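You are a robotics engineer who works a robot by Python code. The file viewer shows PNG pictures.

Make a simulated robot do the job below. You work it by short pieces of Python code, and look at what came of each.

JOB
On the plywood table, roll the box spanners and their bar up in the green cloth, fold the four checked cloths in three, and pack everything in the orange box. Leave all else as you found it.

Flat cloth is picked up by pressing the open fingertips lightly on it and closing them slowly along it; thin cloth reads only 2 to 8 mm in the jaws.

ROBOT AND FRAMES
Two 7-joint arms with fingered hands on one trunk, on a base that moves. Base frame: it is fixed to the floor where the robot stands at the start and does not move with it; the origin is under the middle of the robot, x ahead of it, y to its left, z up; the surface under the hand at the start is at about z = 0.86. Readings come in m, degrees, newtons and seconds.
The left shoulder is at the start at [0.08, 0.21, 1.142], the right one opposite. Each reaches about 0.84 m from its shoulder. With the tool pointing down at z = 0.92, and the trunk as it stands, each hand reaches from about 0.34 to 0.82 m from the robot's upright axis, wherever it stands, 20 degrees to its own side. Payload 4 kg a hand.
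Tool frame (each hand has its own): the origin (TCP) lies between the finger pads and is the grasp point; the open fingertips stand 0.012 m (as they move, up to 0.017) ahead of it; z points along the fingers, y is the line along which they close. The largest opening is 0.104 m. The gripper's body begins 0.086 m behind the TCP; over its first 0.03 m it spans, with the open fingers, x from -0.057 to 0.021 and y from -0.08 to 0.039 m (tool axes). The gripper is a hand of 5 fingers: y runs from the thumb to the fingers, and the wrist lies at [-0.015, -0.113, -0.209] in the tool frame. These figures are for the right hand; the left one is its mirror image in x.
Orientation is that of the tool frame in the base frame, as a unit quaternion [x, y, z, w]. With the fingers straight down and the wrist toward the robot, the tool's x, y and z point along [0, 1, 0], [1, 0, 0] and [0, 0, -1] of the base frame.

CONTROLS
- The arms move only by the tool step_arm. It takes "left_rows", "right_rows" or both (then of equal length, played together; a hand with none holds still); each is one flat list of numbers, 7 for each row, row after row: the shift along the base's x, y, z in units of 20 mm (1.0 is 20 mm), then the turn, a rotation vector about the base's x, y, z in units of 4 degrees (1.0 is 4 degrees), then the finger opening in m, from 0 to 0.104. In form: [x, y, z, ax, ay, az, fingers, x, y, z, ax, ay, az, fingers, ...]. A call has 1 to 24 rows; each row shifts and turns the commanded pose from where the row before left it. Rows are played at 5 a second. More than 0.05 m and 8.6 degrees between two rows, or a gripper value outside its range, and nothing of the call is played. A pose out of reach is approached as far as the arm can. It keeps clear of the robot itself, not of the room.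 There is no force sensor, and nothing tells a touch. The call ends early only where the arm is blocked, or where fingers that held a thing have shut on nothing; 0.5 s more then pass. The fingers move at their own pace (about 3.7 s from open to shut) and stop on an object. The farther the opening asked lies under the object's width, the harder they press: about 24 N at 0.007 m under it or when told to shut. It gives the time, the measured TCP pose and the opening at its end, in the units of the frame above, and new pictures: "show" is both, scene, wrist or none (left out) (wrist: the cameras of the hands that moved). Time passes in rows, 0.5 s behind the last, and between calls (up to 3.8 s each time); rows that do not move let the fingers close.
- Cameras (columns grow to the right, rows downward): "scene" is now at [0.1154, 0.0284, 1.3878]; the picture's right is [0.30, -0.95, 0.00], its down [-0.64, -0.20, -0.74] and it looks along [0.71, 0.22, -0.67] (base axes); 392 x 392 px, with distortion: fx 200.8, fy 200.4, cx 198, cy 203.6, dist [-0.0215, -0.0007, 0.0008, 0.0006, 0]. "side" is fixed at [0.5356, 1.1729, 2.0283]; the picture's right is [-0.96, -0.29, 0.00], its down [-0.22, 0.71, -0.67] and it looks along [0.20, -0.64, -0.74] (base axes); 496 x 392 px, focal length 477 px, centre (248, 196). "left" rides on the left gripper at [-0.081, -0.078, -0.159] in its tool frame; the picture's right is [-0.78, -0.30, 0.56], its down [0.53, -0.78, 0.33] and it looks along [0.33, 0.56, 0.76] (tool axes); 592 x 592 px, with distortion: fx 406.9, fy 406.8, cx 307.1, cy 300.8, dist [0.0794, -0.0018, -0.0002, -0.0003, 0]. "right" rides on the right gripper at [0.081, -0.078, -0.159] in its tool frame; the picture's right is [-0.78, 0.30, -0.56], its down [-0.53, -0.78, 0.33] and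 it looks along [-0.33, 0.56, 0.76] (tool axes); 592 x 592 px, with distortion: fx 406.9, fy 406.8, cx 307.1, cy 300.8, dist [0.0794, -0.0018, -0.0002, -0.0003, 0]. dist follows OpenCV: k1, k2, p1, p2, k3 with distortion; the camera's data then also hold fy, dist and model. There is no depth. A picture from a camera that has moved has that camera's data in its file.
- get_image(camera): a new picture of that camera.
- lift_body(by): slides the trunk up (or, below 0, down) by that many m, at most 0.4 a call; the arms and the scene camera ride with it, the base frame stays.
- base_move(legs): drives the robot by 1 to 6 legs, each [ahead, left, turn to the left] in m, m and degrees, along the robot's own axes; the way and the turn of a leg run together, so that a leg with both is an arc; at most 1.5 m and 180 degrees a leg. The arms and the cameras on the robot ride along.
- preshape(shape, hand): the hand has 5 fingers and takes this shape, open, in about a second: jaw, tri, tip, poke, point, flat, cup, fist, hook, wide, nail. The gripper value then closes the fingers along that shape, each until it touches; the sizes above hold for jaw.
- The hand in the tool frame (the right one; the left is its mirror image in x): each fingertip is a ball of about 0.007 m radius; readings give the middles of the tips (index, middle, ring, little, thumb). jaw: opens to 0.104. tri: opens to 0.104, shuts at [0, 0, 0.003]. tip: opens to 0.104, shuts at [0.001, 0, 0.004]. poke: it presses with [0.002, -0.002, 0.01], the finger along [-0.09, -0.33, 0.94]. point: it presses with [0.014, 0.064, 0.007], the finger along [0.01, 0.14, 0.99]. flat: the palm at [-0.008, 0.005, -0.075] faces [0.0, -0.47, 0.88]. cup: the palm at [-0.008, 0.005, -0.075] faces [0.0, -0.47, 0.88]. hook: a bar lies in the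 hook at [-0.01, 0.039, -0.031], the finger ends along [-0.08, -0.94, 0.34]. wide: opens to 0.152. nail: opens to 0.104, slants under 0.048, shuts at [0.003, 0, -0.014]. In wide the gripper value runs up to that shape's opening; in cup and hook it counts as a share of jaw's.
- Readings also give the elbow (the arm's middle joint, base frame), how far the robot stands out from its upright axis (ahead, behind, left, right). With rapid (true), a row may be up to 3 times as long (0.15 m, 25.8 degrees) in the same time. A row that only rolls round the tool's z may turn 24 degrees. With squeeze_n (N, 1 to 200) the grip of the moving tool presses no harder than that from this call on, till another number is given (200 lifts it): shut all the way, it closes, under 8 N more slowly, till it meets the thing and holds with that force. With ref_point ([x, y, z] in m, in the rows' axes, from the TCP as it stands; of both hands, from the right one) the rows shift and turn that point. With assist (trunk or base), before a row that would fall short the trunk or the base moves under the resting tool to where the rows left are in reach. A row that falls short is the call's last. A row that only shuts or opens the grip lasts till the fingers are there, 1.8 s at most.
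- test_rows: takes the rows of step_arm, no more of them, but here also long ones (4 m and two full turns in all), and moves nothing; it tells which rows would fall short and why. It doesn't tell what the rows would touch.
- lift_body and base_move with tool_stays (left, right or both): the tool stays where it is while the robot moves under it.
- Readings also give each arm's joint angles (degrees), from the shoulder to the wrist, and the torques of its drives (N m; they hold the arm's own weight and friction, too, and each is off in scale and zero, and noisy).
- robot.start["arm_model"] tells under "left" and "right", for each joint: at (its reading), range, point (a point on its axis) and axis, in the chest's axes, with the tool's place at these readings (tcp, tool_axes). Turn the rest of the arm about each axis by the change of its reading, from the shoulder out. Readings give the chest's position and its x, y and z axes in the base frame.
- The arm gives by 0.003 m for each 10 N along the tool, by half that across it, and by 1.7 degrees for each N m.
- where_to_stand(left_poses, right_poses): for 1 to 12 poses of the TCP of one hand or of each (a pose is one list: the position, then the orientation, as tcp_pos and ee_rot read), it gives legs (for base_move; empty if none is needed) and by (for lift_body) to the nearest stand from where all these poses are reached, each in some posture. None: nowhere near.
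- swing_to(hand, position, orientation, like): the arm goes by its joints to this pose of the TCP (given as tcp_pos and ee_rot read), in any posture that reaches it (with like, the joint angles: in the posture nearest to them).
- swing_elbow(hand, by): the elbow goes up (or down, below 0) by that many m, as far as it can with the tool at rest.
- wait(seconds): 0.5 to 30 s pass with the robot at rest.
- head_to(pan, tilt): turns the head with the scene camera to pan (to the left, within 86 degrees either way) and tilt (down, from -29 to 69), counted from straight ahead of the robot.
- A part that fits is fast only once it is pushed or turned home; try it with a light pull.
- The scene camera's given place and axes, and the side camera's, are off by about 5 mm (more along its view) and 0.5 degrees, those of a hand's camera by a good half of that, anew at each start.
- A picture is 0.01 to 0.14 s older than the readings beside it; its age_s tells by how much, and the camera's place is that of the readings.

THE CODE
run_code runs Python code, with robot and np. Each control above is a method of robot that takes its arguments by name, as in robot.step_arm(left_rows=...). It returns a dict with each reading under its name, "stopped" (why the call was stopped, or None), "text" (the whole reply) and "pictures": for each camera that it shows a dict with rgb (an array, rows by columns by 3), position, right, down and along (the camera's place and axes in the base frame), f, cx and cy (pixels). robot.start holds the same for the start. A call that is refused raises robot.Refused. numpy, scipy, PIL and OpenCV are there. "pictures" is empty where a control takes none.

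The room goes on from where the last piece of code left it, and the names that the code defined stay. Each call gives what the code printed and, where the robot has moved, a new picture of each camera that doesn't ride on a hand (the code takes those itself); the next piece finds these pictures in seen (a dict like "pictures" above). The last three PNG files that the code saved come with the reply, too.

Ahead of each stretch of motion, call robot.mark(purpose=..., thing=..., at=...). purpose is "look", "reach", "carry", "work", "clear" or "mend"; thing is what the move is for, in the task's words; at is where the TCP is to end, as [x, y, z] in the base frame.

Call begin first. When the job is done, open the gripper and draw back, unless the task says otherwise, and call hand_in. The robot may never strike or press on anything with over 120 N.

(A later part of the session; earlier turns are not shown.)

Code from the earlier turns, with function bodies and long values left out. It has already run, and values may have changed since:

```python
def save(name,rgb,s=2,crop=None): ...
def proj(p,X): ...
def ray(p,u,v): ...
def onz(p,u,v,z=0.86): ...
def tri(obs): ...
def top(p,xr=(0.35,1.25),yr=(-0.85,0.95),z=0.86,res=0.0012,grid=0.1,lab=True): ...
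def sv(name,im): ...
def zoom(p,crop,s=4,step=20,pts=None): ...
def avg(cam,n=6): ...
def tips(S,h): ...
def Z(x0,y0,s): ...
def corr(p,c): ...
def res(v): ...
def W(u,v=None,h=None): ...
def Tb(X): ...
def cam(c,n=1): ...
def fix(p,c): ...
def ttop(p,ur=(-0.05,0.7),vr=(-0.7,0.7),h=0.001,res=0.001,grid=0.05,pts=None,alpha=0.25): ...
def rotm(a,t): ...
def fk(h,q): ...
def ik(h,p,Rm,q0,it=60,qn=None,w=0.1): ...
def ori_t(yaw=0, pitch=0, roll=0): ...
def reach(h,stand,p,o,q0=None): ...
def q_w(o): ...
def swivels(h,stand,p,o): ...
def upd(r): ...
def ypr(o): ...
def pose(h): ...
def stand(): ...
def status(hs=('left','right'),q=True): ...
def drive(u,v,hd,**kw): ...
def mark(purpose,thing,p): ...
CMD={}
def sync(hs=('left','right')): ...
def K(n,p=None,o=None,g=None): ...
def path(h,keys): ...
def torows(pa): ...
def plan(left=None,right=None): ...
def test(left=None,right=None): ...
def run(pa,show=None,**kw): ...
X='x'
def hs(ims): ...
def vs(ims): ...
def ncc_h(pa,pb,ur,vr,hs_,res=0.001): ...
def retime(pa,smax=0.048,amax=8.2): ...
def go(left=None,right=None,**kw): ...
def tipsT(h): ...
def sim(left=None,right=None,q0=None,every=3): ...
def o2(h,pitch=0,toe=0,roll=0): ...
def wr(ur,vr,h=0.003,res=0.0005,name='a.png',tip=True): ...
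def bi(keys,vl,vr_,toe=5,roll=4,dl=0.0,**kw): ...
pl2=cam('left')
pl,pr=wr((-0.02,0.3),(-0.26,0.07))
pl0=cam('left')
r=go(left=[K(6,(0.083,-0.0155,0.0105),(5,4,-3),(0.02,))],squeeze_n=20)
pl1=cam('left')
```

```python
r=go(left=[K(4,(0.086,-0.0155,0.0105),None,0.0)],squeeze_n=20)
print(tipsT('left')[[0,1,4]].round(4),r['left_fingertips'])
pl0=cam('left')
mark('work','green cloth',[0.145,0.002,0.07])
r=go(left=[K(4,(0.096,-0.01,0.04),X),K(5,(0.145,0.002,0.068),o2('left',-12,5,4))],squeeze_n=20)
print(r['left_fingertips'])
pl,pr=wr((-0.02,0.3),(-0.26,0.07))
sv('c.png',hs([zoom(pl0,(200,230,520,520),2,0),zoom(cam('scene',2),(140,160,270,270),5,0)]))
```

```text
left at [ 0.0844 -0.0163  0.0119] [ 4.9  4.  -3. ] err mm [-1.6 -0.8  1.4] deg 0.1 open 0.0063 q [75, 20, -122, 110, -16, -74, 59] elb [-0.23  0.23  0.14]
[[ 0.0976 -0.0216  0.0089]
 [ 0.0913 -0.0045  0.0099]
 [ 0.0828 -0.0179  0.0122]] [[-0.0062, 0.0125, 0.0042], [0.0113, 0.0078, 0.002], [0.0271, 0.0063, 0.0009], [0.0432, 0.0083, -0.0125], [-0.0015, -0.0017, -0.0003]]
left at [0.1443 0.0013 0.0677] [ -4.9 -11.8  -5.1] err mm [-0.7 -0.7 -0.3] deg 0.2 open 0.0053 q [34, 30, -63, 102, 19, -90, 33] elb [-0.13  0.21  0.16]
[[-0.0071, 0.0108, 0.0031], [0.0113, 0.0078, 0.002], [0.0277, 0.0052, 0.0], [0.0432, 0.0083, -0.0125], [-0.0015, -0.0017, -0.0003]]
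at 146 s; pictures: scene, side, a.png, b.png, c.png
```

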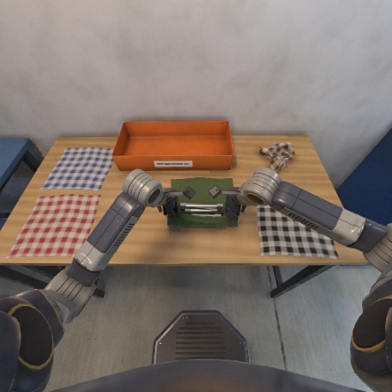

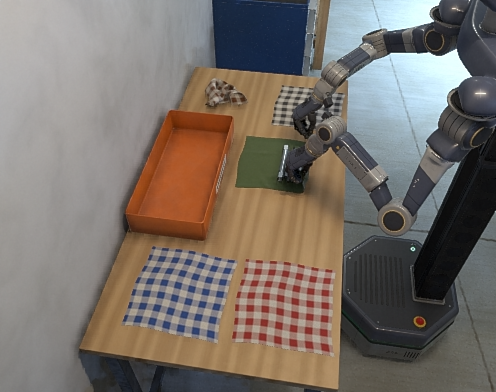

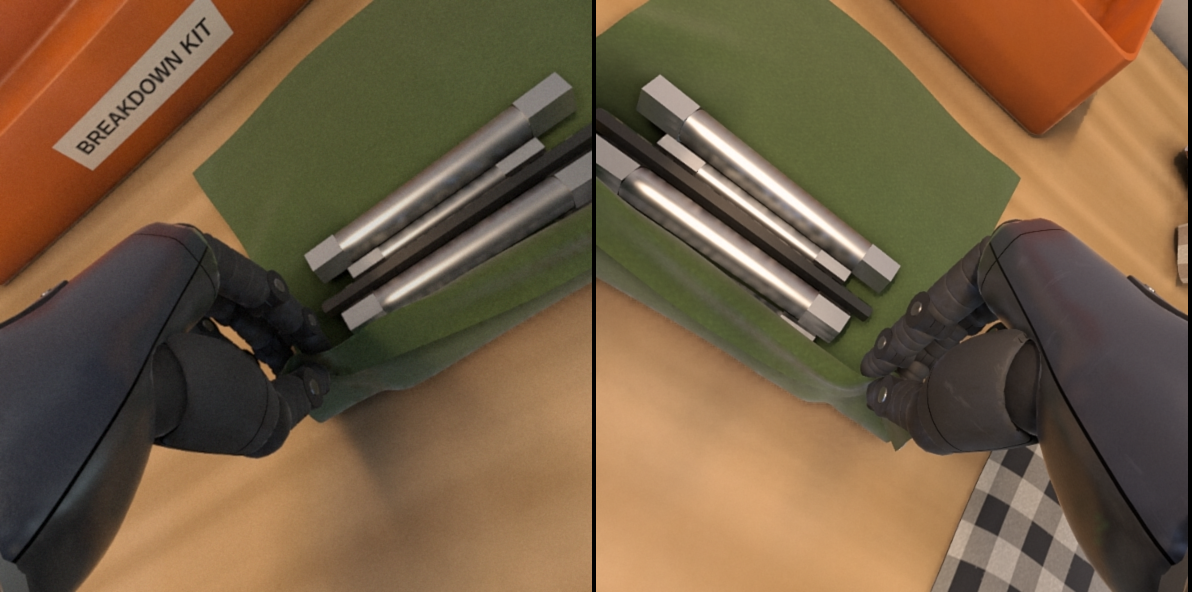

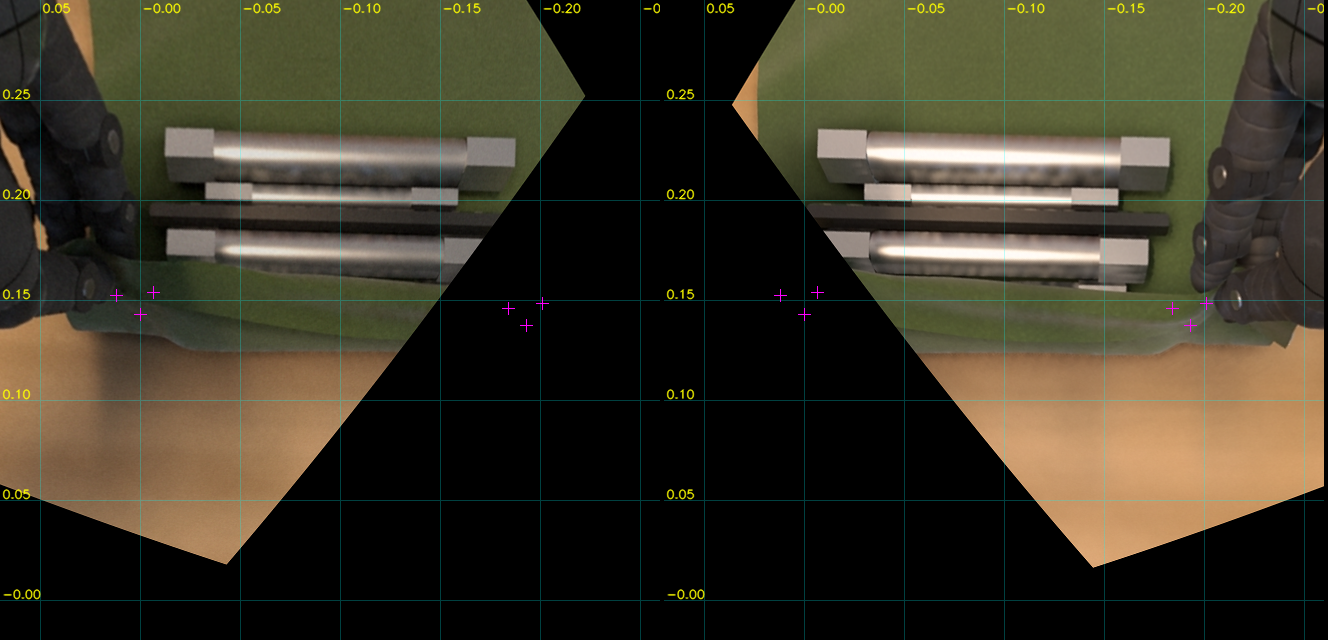

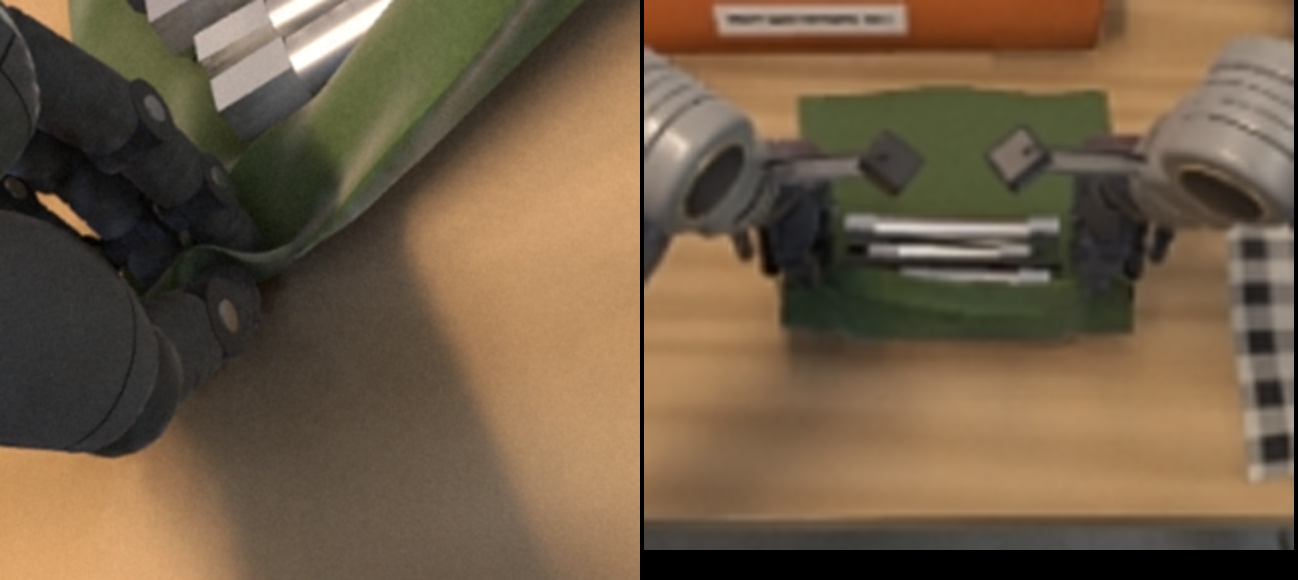

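```python
mark('work','green cloth',[0.21,-0.1915,0.06])
r=bi([(4,0.18,0.068,-18),(4,0.21,0.06,-24)],0.004,-0.1935,squeeze_n=20)
pl,pr=wr((0.05,0.37),(-0.26,0.07),h=0.012)
sv('c.png',hs([zoom(cam('side',2),(220,110,360,220),5,0),zoom(cam('scene',2),(140,160,270,270),5,0)]))
```

```text
left at [0.2089 0.0034 0.0597] [ -5.5 -23.7  -6.2] err mm [-1.1 -0.6 -0.3] deg 0.3 open 0.0053 q [20, 46, -53, 75, 35, -90, 30] elb [-0.05  0.21  0.21]
right at [ 0.2102 -0.1938  0.0602] [  5.5 -23.7   6.2] err mm [ 0.2 -0.3  0.2] deg 0.2 open 0.0 q [31, 64, -83, 76, 58, -76, 42] elb [-0.02 -0.45  0.29]
at 148 s; pictures: scene, side, a.png, b.png, c.png
```

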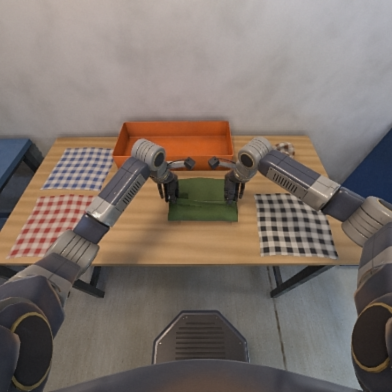

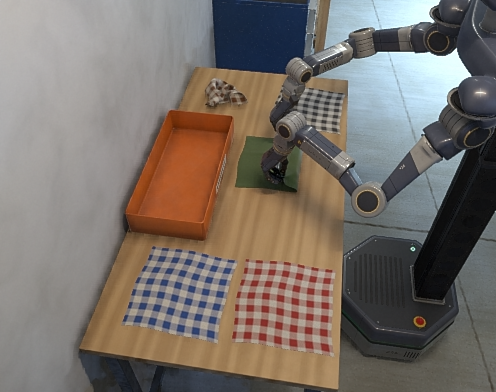

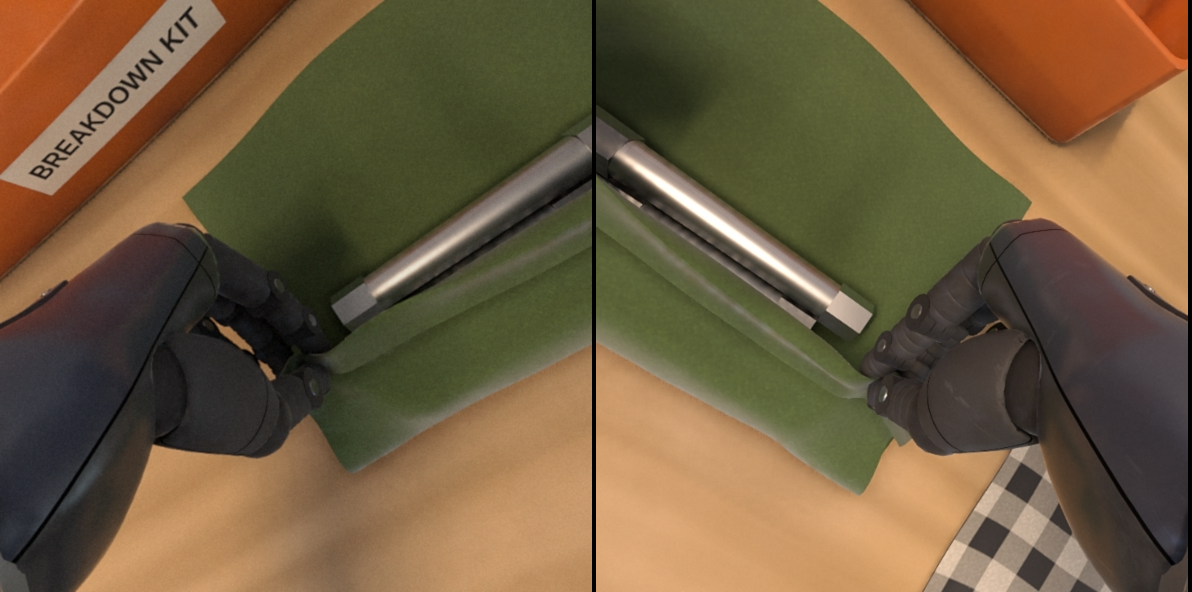

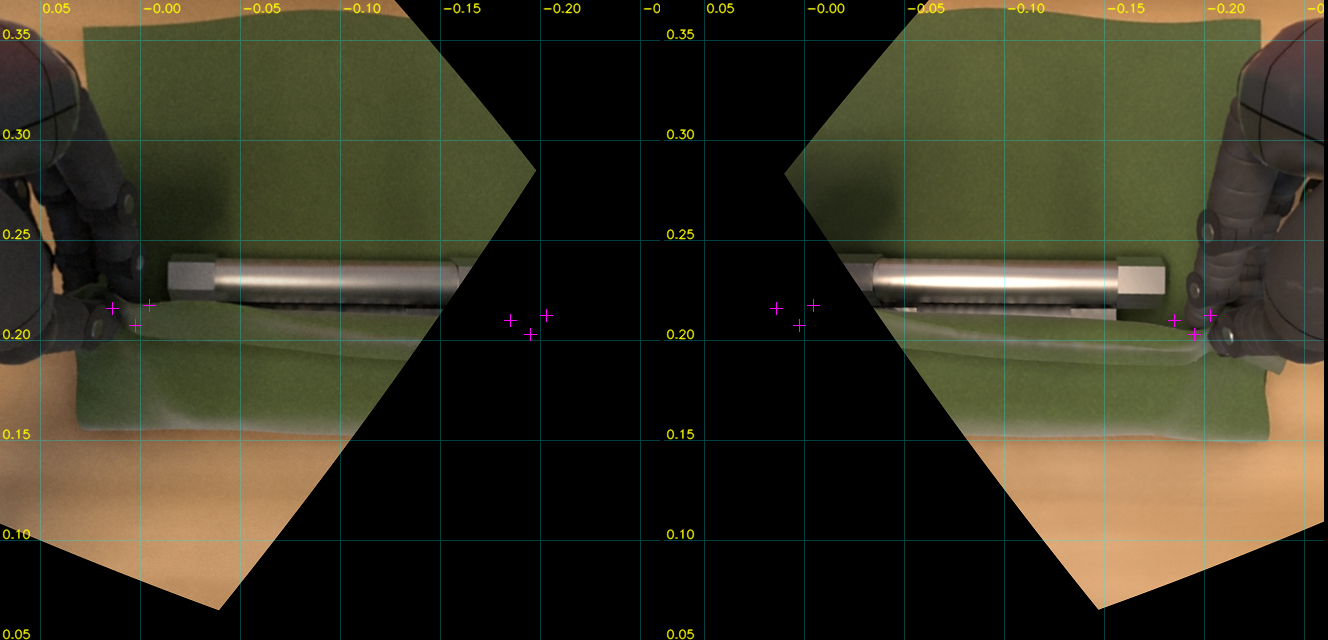

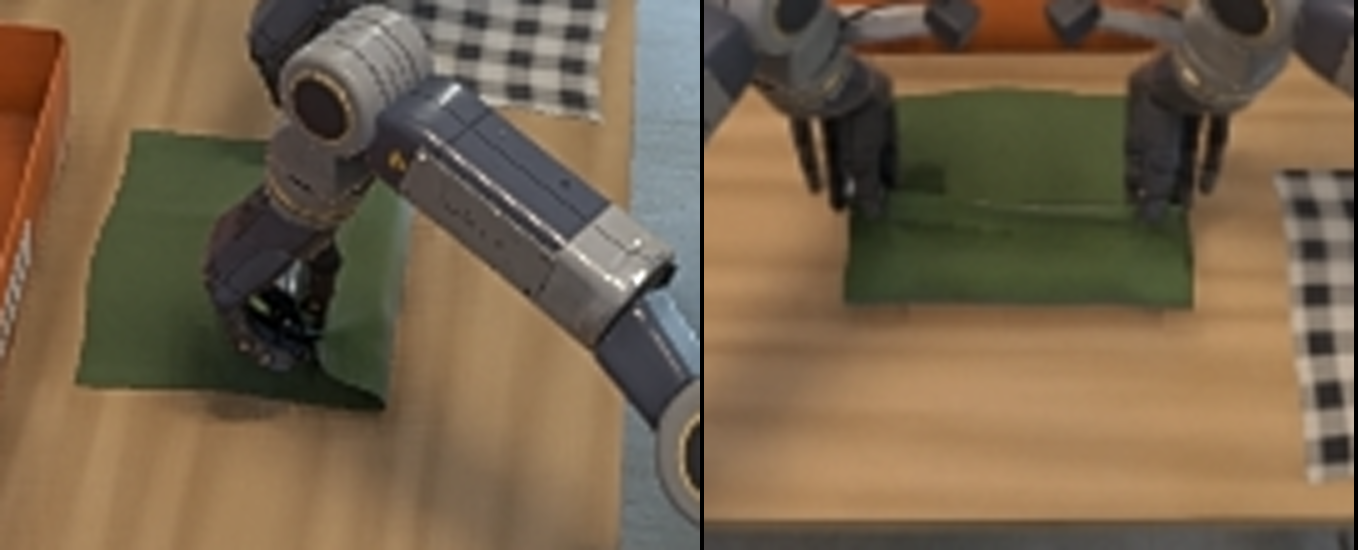

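```python
mark('work','green cloth',[0.262,-0.1935,0.03])
r=bi([(4,0.243,0.058,-28),(4,0.262,0.036,-32)],0.004,-0.1935,squeeze_n=20)
pl,pr=wr((0.1,0.4),(-0.26,0.07),h=0.012)
sv('c.png',hs([zoom(cam('side',2),(220,110,360,220),5,0),zoom(cam('scene',2),(140,160,270,270),5,0)]))
```

```text
left at [0.2615 0.004  0.0359] [ -5.7 -31.5  -7. ] err mm [-0.5 -0.  -0.1] deg 0.4 open 0.0053 q [9, 57, -48, 46, 42, -84, 21] elb [0.   0.17 0.25]
right at [ 0.2628 -0.1935  0.0358] [  6.3 -31.3   7.4] err mm [ 0.8  0.  -0.2] deg 0.6 open 0.0 q [16, 66, -76, 47, 67, -75, 26] elb [ 0.02 -0.4   0.3 ]
at 150 s; pictures: scene, side, a.png, b.png, c.png
```

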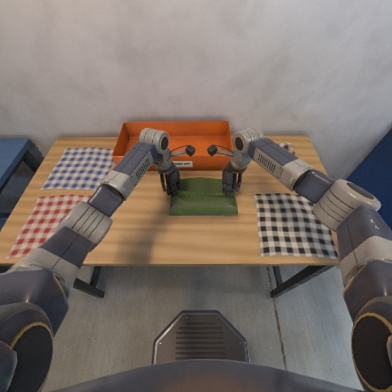

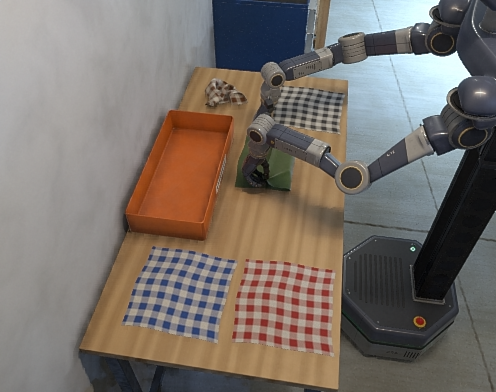

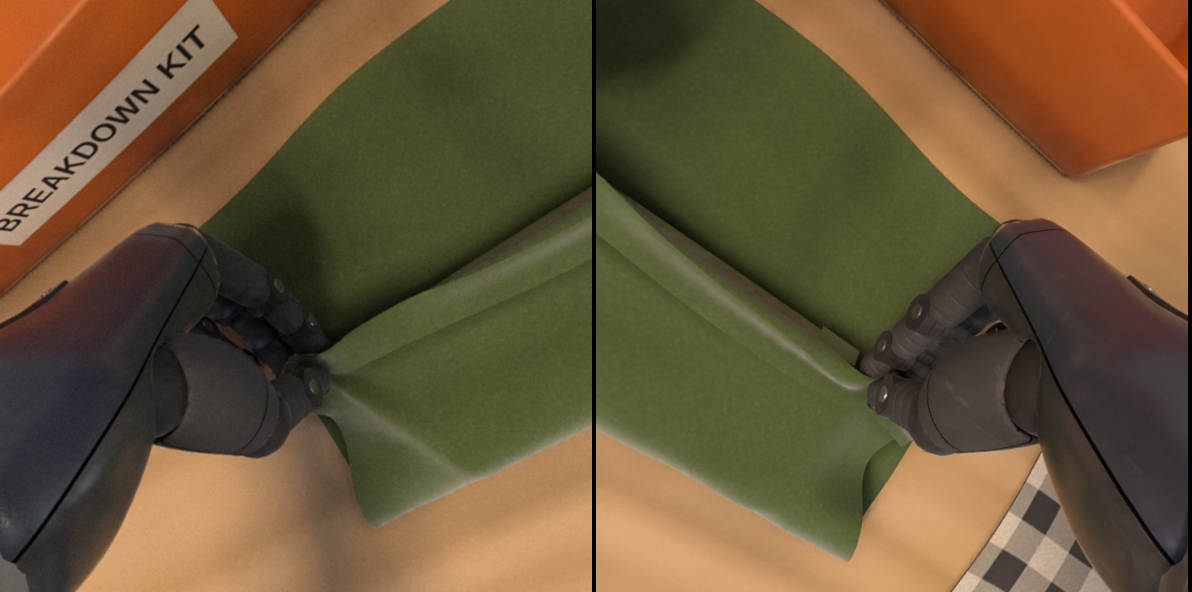

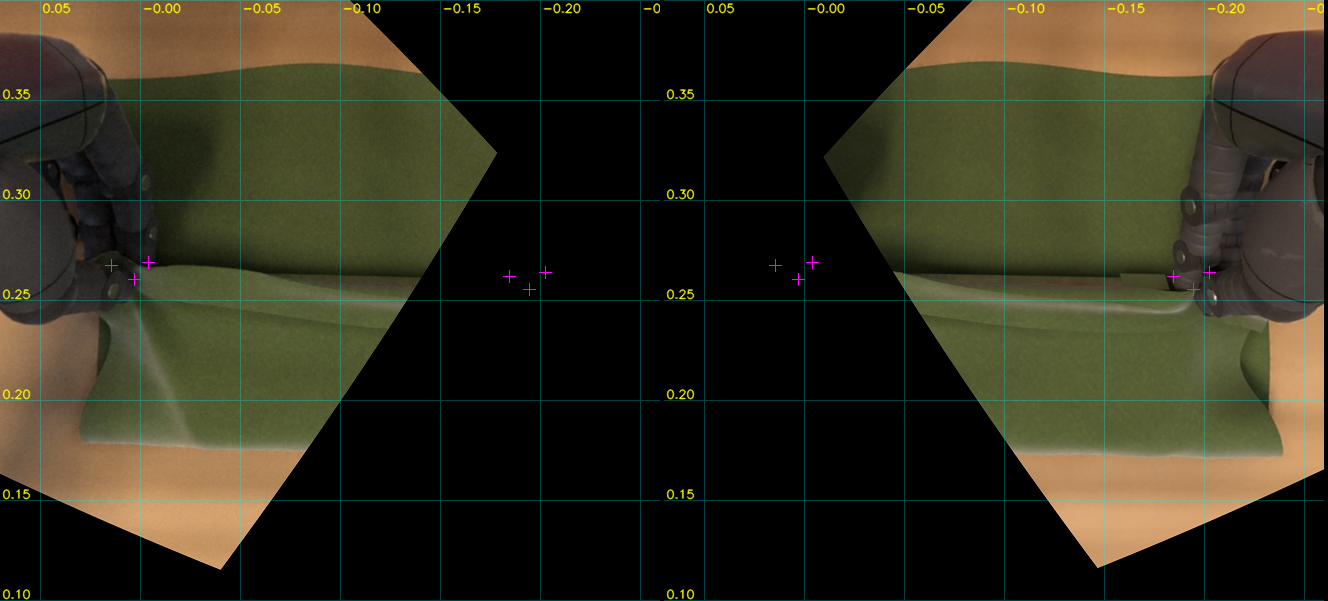

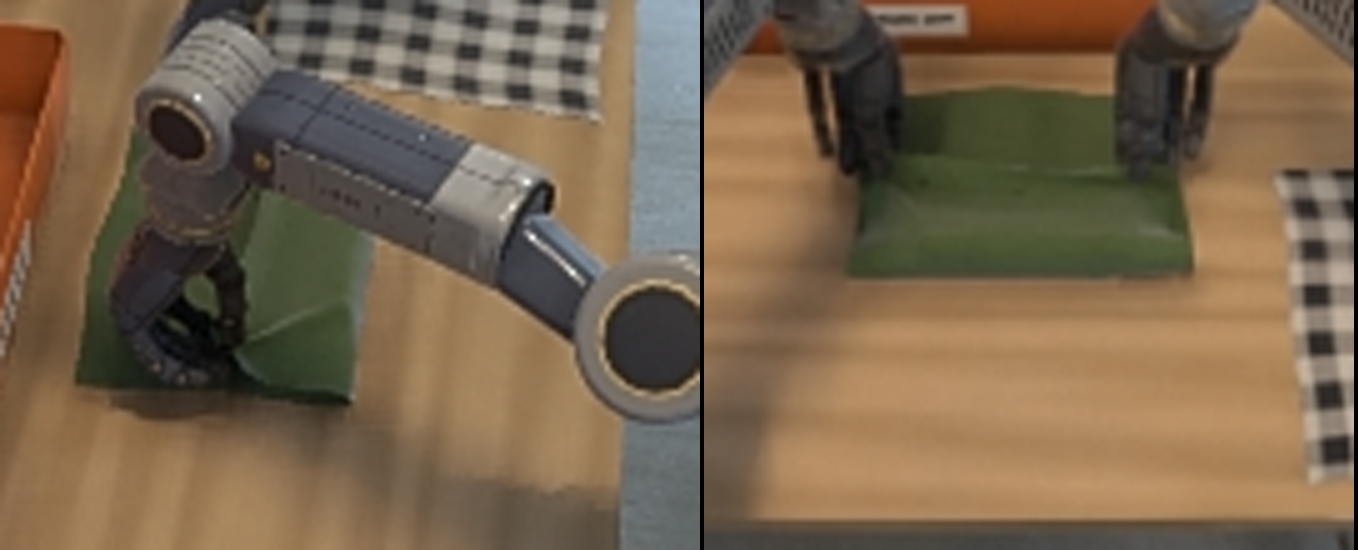

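```python
mark('work','green cloth',[0.27,-0.1935,0.018])
r=bi([(3,0.277,0.028,-33),(3,0.273,0.018,-34)],0.004,-0.1935,squeeze_n=20)
pl,pr=wr((0.1,0.4),(-0.26,0.07),h=0.012)
sv('c.png',hs([zoom(cam('side',2),(220,110,360,220),5,0),zoom(cam('scene',2),(140,160,270,270),5,0)]))
print(tipsT('left')[[0,1,4]].round(4)); print(tipsT('right')[[0,1,4]].round(4))
```

```text
left at [0.2732 0.0021 0.0195] [ -6.3 -33.4  -7.7] err mm [ 0.2 -1.9  1.5] deg 0.5 open 0.005 q [4, 60, -46, 34, 44, -80, 17] elb [0.01 0.15 0.26]
right at [ 0.274  -0.1935  0.0197] [  6.3 -33.5   7.7] err mm [1.  0.  1.7] deg 0.5 open 0.0 q [11, 67, -74, 35, 69, -74, 21] elb [ 0.03 -0.37  0.3 ]
[[ 2.802e-01 -6.100e-03  1.180e-02]
 [ 2.790e-01  1.250e-02  1.230e-02]
 [ 2.714e-01  2.000e-04  1.980e-02]]
[[ 0.2729 -0.1847  0.0164]
 [ 0.2749 -0.2027  0.0134]
 [ 0.2664 -0.1948  0.0211]]
at 152 s; pictures: scene, side, a.png, b.png, c.png
```

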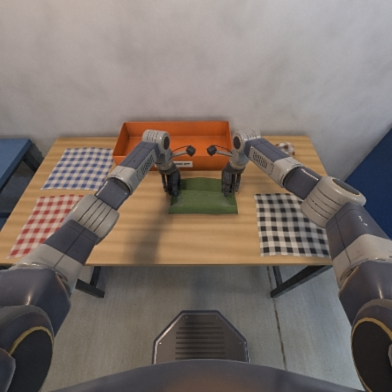

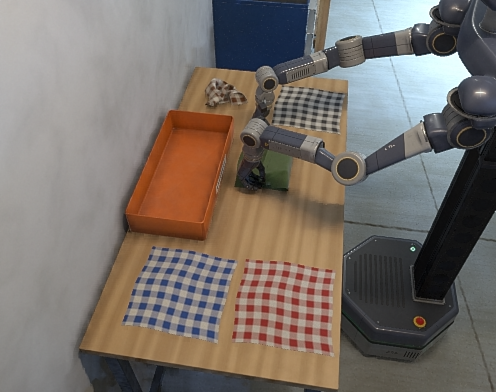

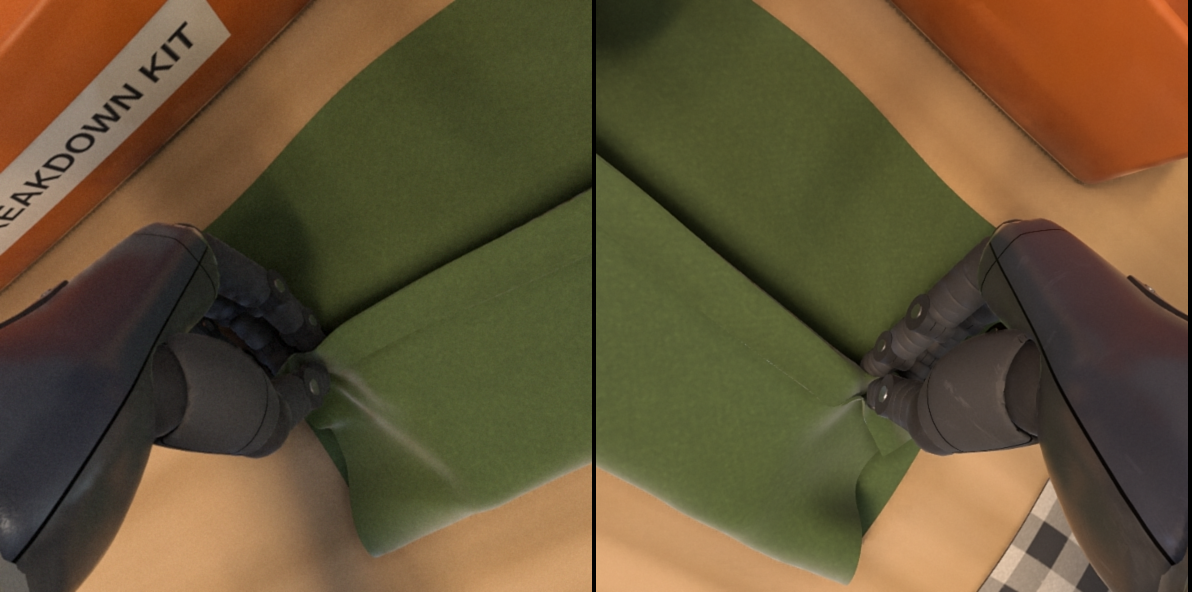

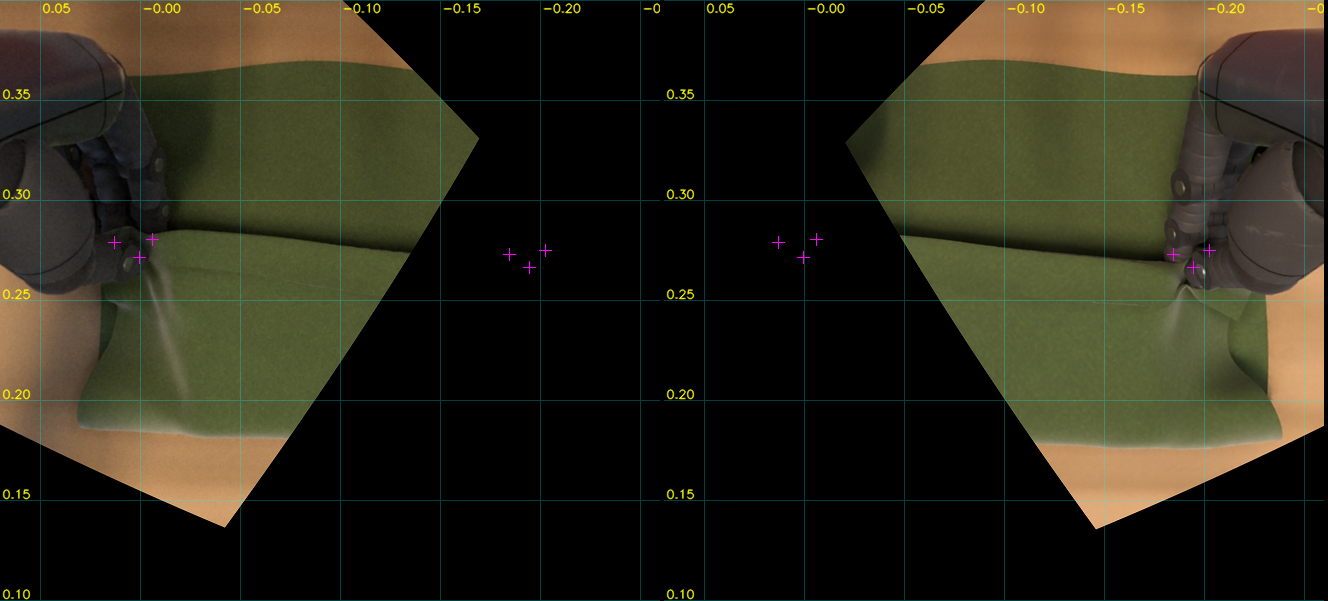

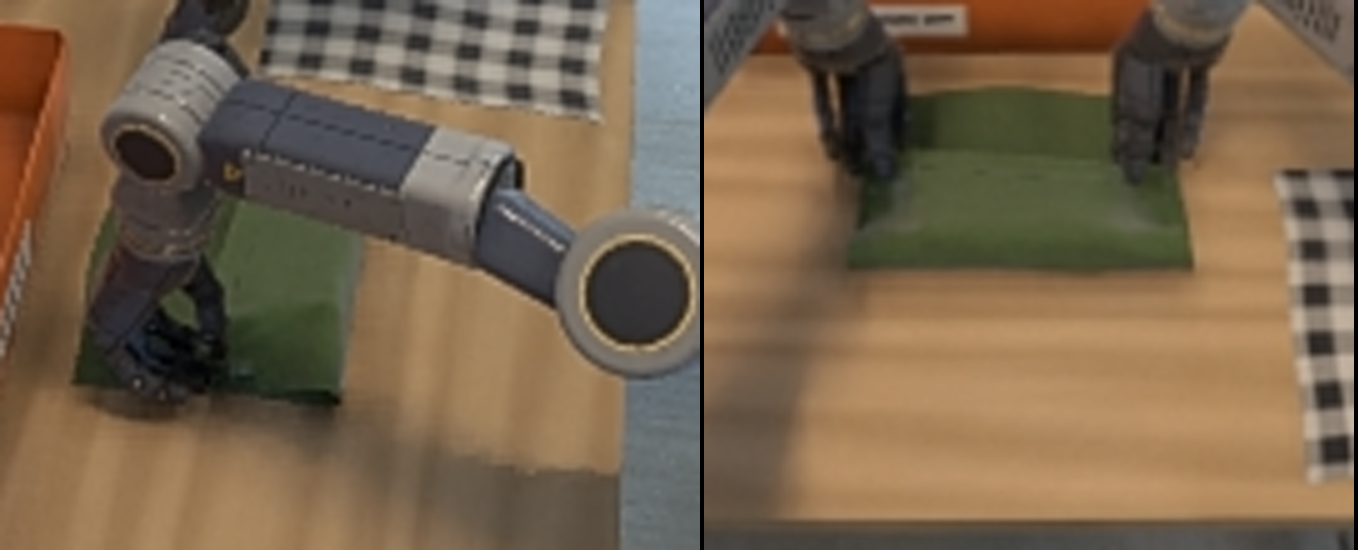

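```python
mark('work','green cloth',[0.298,-0.1935,0.015])
kl=[K(3,(0.29,0.004,0.023),o2('left',-28,5,4)),K(4,(0.295,0.004,0.0155),o2('left',-17,5,4))]
kr=[K(3,(0.296,-0.1935,0.023),o2('right',-28,5,4)),K(4,(0.302,-0.1935,0.0155),o2('right',-17,5,4))]
r=go(kl,kr,squeeze_n=20)
pl,pr=wr((0.1,0.4),(-0.26,0.07),h=0.012)
sv('c.png',hs([zoom(cam('side',2),(220,110,360,220),5,0),zoom(cam('scene',2),(140,160,270,270),5,0)]))
print(tipsT('left')[[0,1,4]].round(4)); print(tipsT('right')[[0,1,4]].round(4))
```

```text
left at [0.294  0.0031 0.0163] [ -5.3 -16.7  -5.5] err mm [-1.  -0.9  0.8] deg 0.2 open 0.005 q [13, 52, -52, 53, 35, -70, 24] elb [-0.02  0.19  0.23]
right at [ 0.3025 -0.1932  0.0154] [  5.3 -16.8   5.7] err mm [ 0.5  0.3 -0.1] deg 0.2 open 0.0 q [19, 64, -80, 51, 58, -60, 31] elb [ 0.01 -0.41  0.29]
[[ 0.303  -0.0051  0.0109]
 [ 0.3016  0.0135  0.0111]
 [ 0.2928  0.0019  0.0163]]
[[ 0.3029 -0.186   0.0109]
 [ 0.3052 -0.2025  0.0097]
 [ 0.2948 -0.1946  0.0145]]
at 154 s; pictures: scene, side, a.png, b.png, c.png
```

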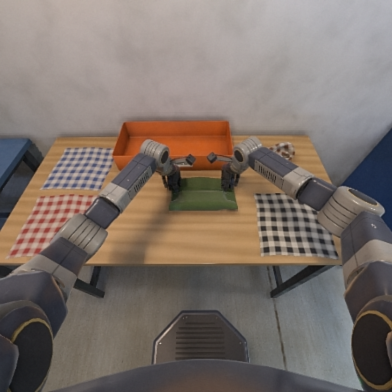

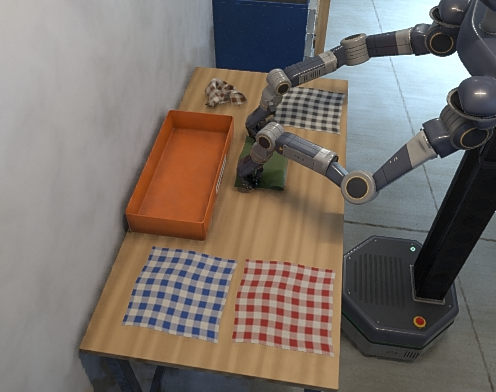

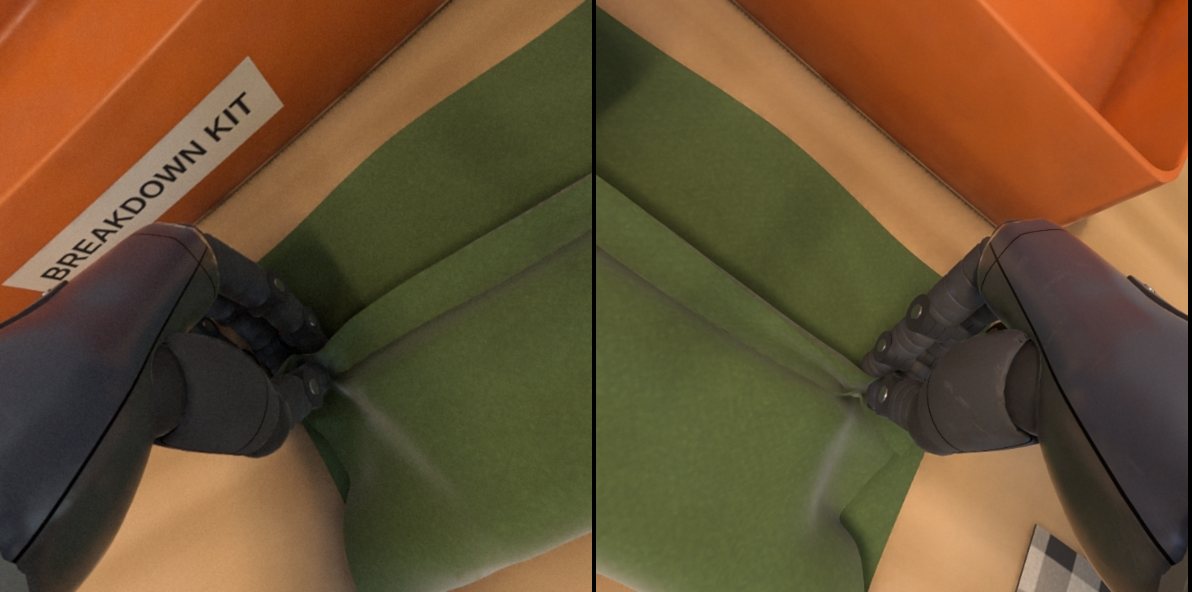

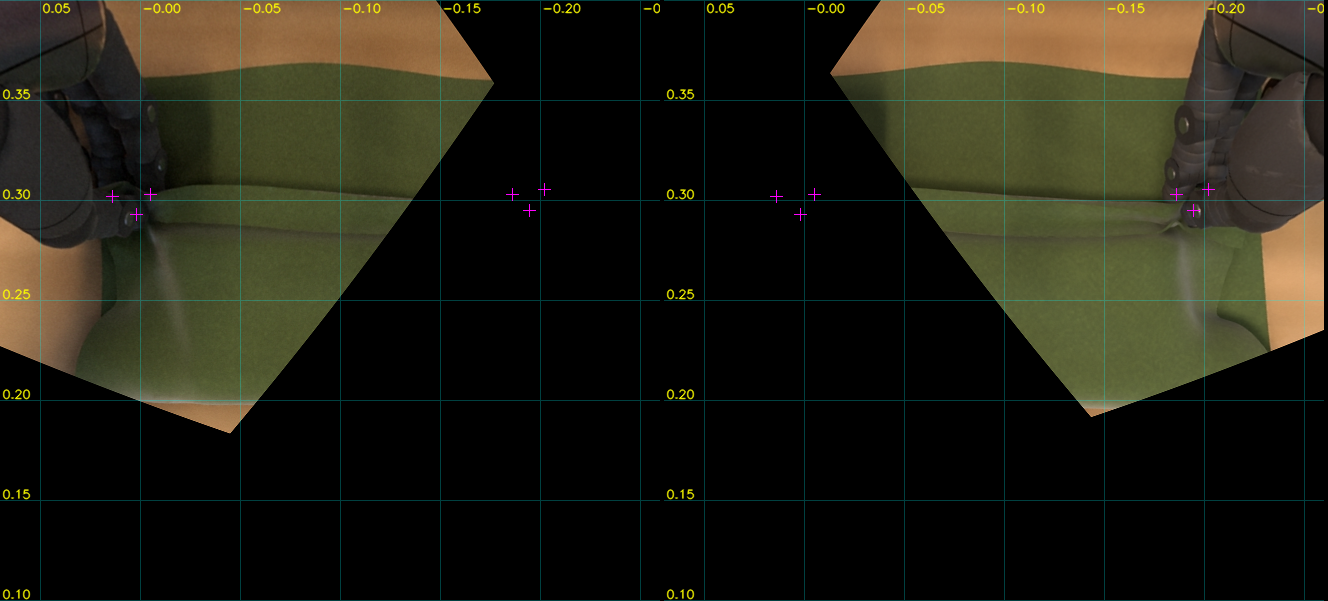

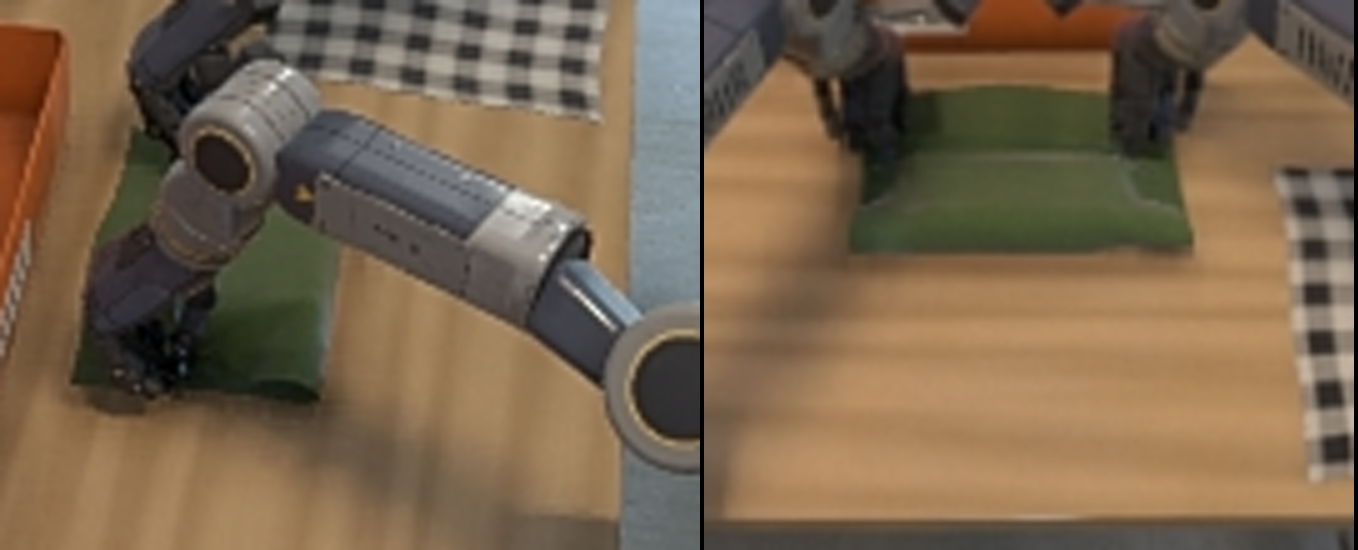

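```python
mark('work','green cloth',[0.27,-0.196,0.016])
kl=[K(6,(0.265,0.006,0.0162),o2('left',-12,3,5))]
kr=[K(6,(0.27,-0.196,0.0162),o2('right',-12,3,5))]
r=go(kl,kr,squeeze_n=20)
pl,pr=wr((0.1,0.4),(-0.26,0.07),h=0.012)
sv('c.png',hs([zoom(cam('side',2),(220,110,360,220),5,0),zoom(cam('scene',2),(140,160,270,270),5,0)]))
print(tipsT('left')[[0,1,4]].round(4)); print(tipsT('right')[[0,1,4]].round(4))
```

```text
left at [0.2641 0.0051 0.0172] [ -2.8 -11.9  -5.4] err mm [-0.9 -0.9  1. ] deg 0.3 open 0.005 q [20, 44, -55, 68, 27, -71, 31] elb [-0.06  0.2   0.2 ]
right at [ 0.27   -0.1958  0.017 ] [  3.1 -11.8   5.8] err mm [0.  0.2 0.8] deg 0.3 open 0.0 q [29, 60, -86, 68, 48, -60, 44] elb [-0.02 -0.44  0.27]
[[ 0.2747 -0.0028  0.0115]
 [ 0.2717  0.0158  0.0126]
 [ 0.2633  0.003   0.018 ]]
[[ 0.271  -0.1879  0.0125]
 [ 0.2728 -0.2051  0.0114]
 [ 0.2624 -0.1968  0.0155]]
at 155 s; pictures: scene, side, a.png, b.png, c.png
```

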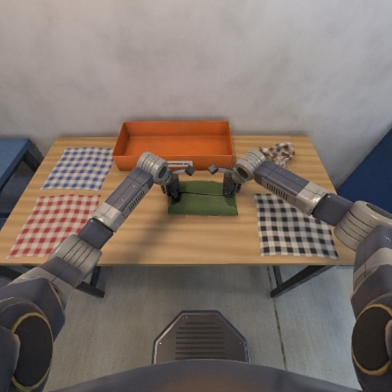

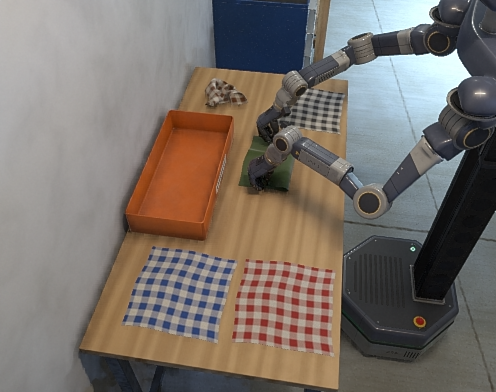

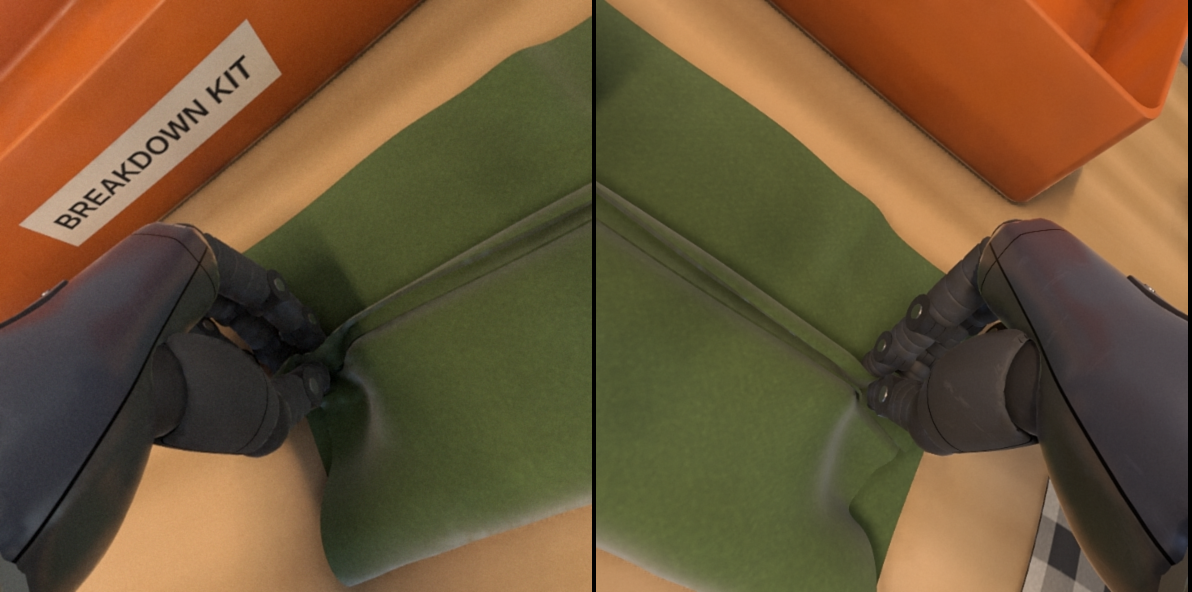

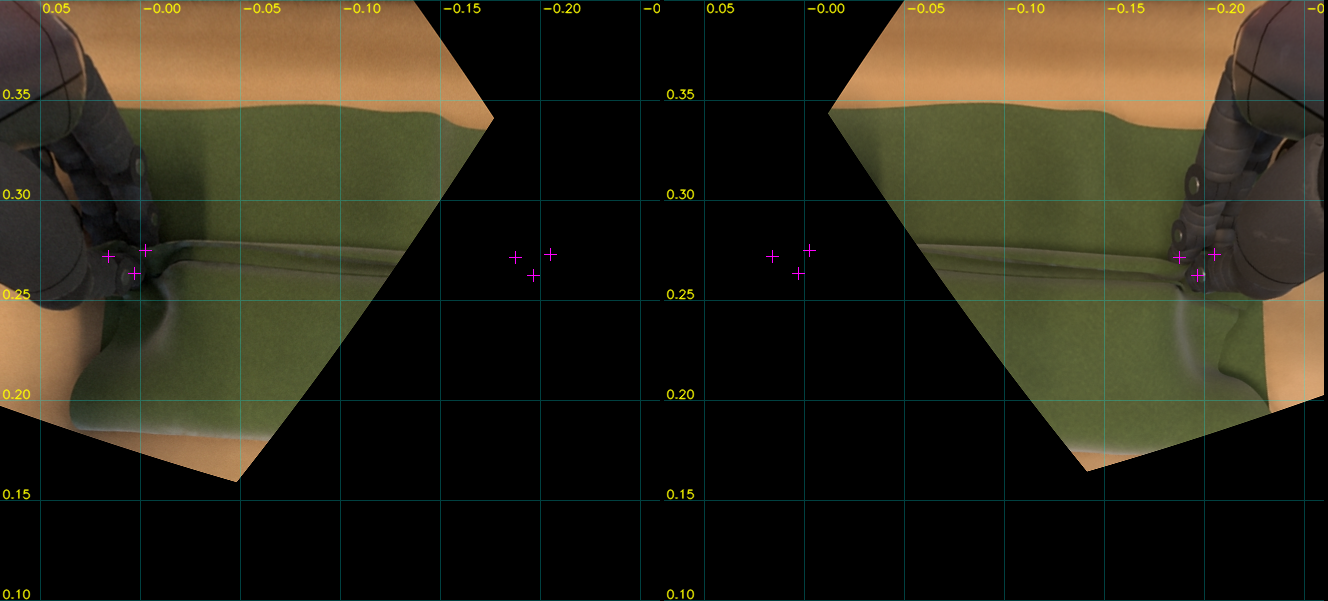

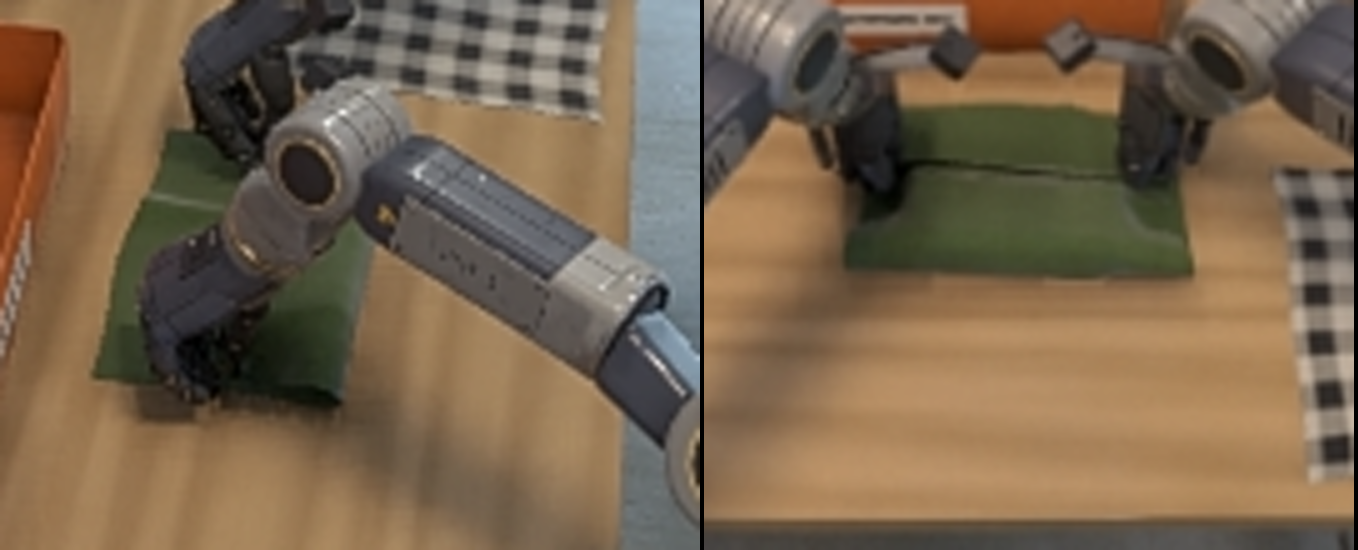

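```python
mark('clear','green cloth',[0.27,-0.21,0.08])
kl=[K(3,(0.275,0.006,0.022),o2('left',-18,3,5)),K(5,(0.283,0.008,0.024),None,0.03),K(5,(0.275,0.04,0.085),o2('left',0,3,5))]
kr=[K(3,(0.28,-0.196,0.022),o2('right',-18,3,5)),K(5,(0.288,-0.198,0.024),None,0.03),K(5,(0.275,-0.23,0.085),o2('right',0,3,5))]
r=go(kl,kr,squeeze_n=20)
pl,pr=wr((0.1,0.4),(-0.26,0.07),h=0.012)
sv('c.png',hs([zoom(cam('side',3),(220,110,360,220),5,0),zoom(cam('scene',3),(140,160,270,270),5,0)]))
```

```text
left at [0.2739 0.0395 0.0849] [-3.   0.2 -5. ] err mm [-1.1 -0.5 -0.1] deg 0.2 open 0.0323 q [30, 42, -56, 84, 22, -71, 29] elb [-0.08  0.23  0.19]
right at [ 0.2756 -0.2301  0.085 ] [3.  0.3 5.4] err mm [ 0.6 -0.1 -0. ] deg 0.5 open 0.03 q [41, 62, -87, 84, 39, -59, 48] elb [-0.05 -0.49  0.28]
at 159 s; pictures: scene, side, a.png, b.png, c.png
```

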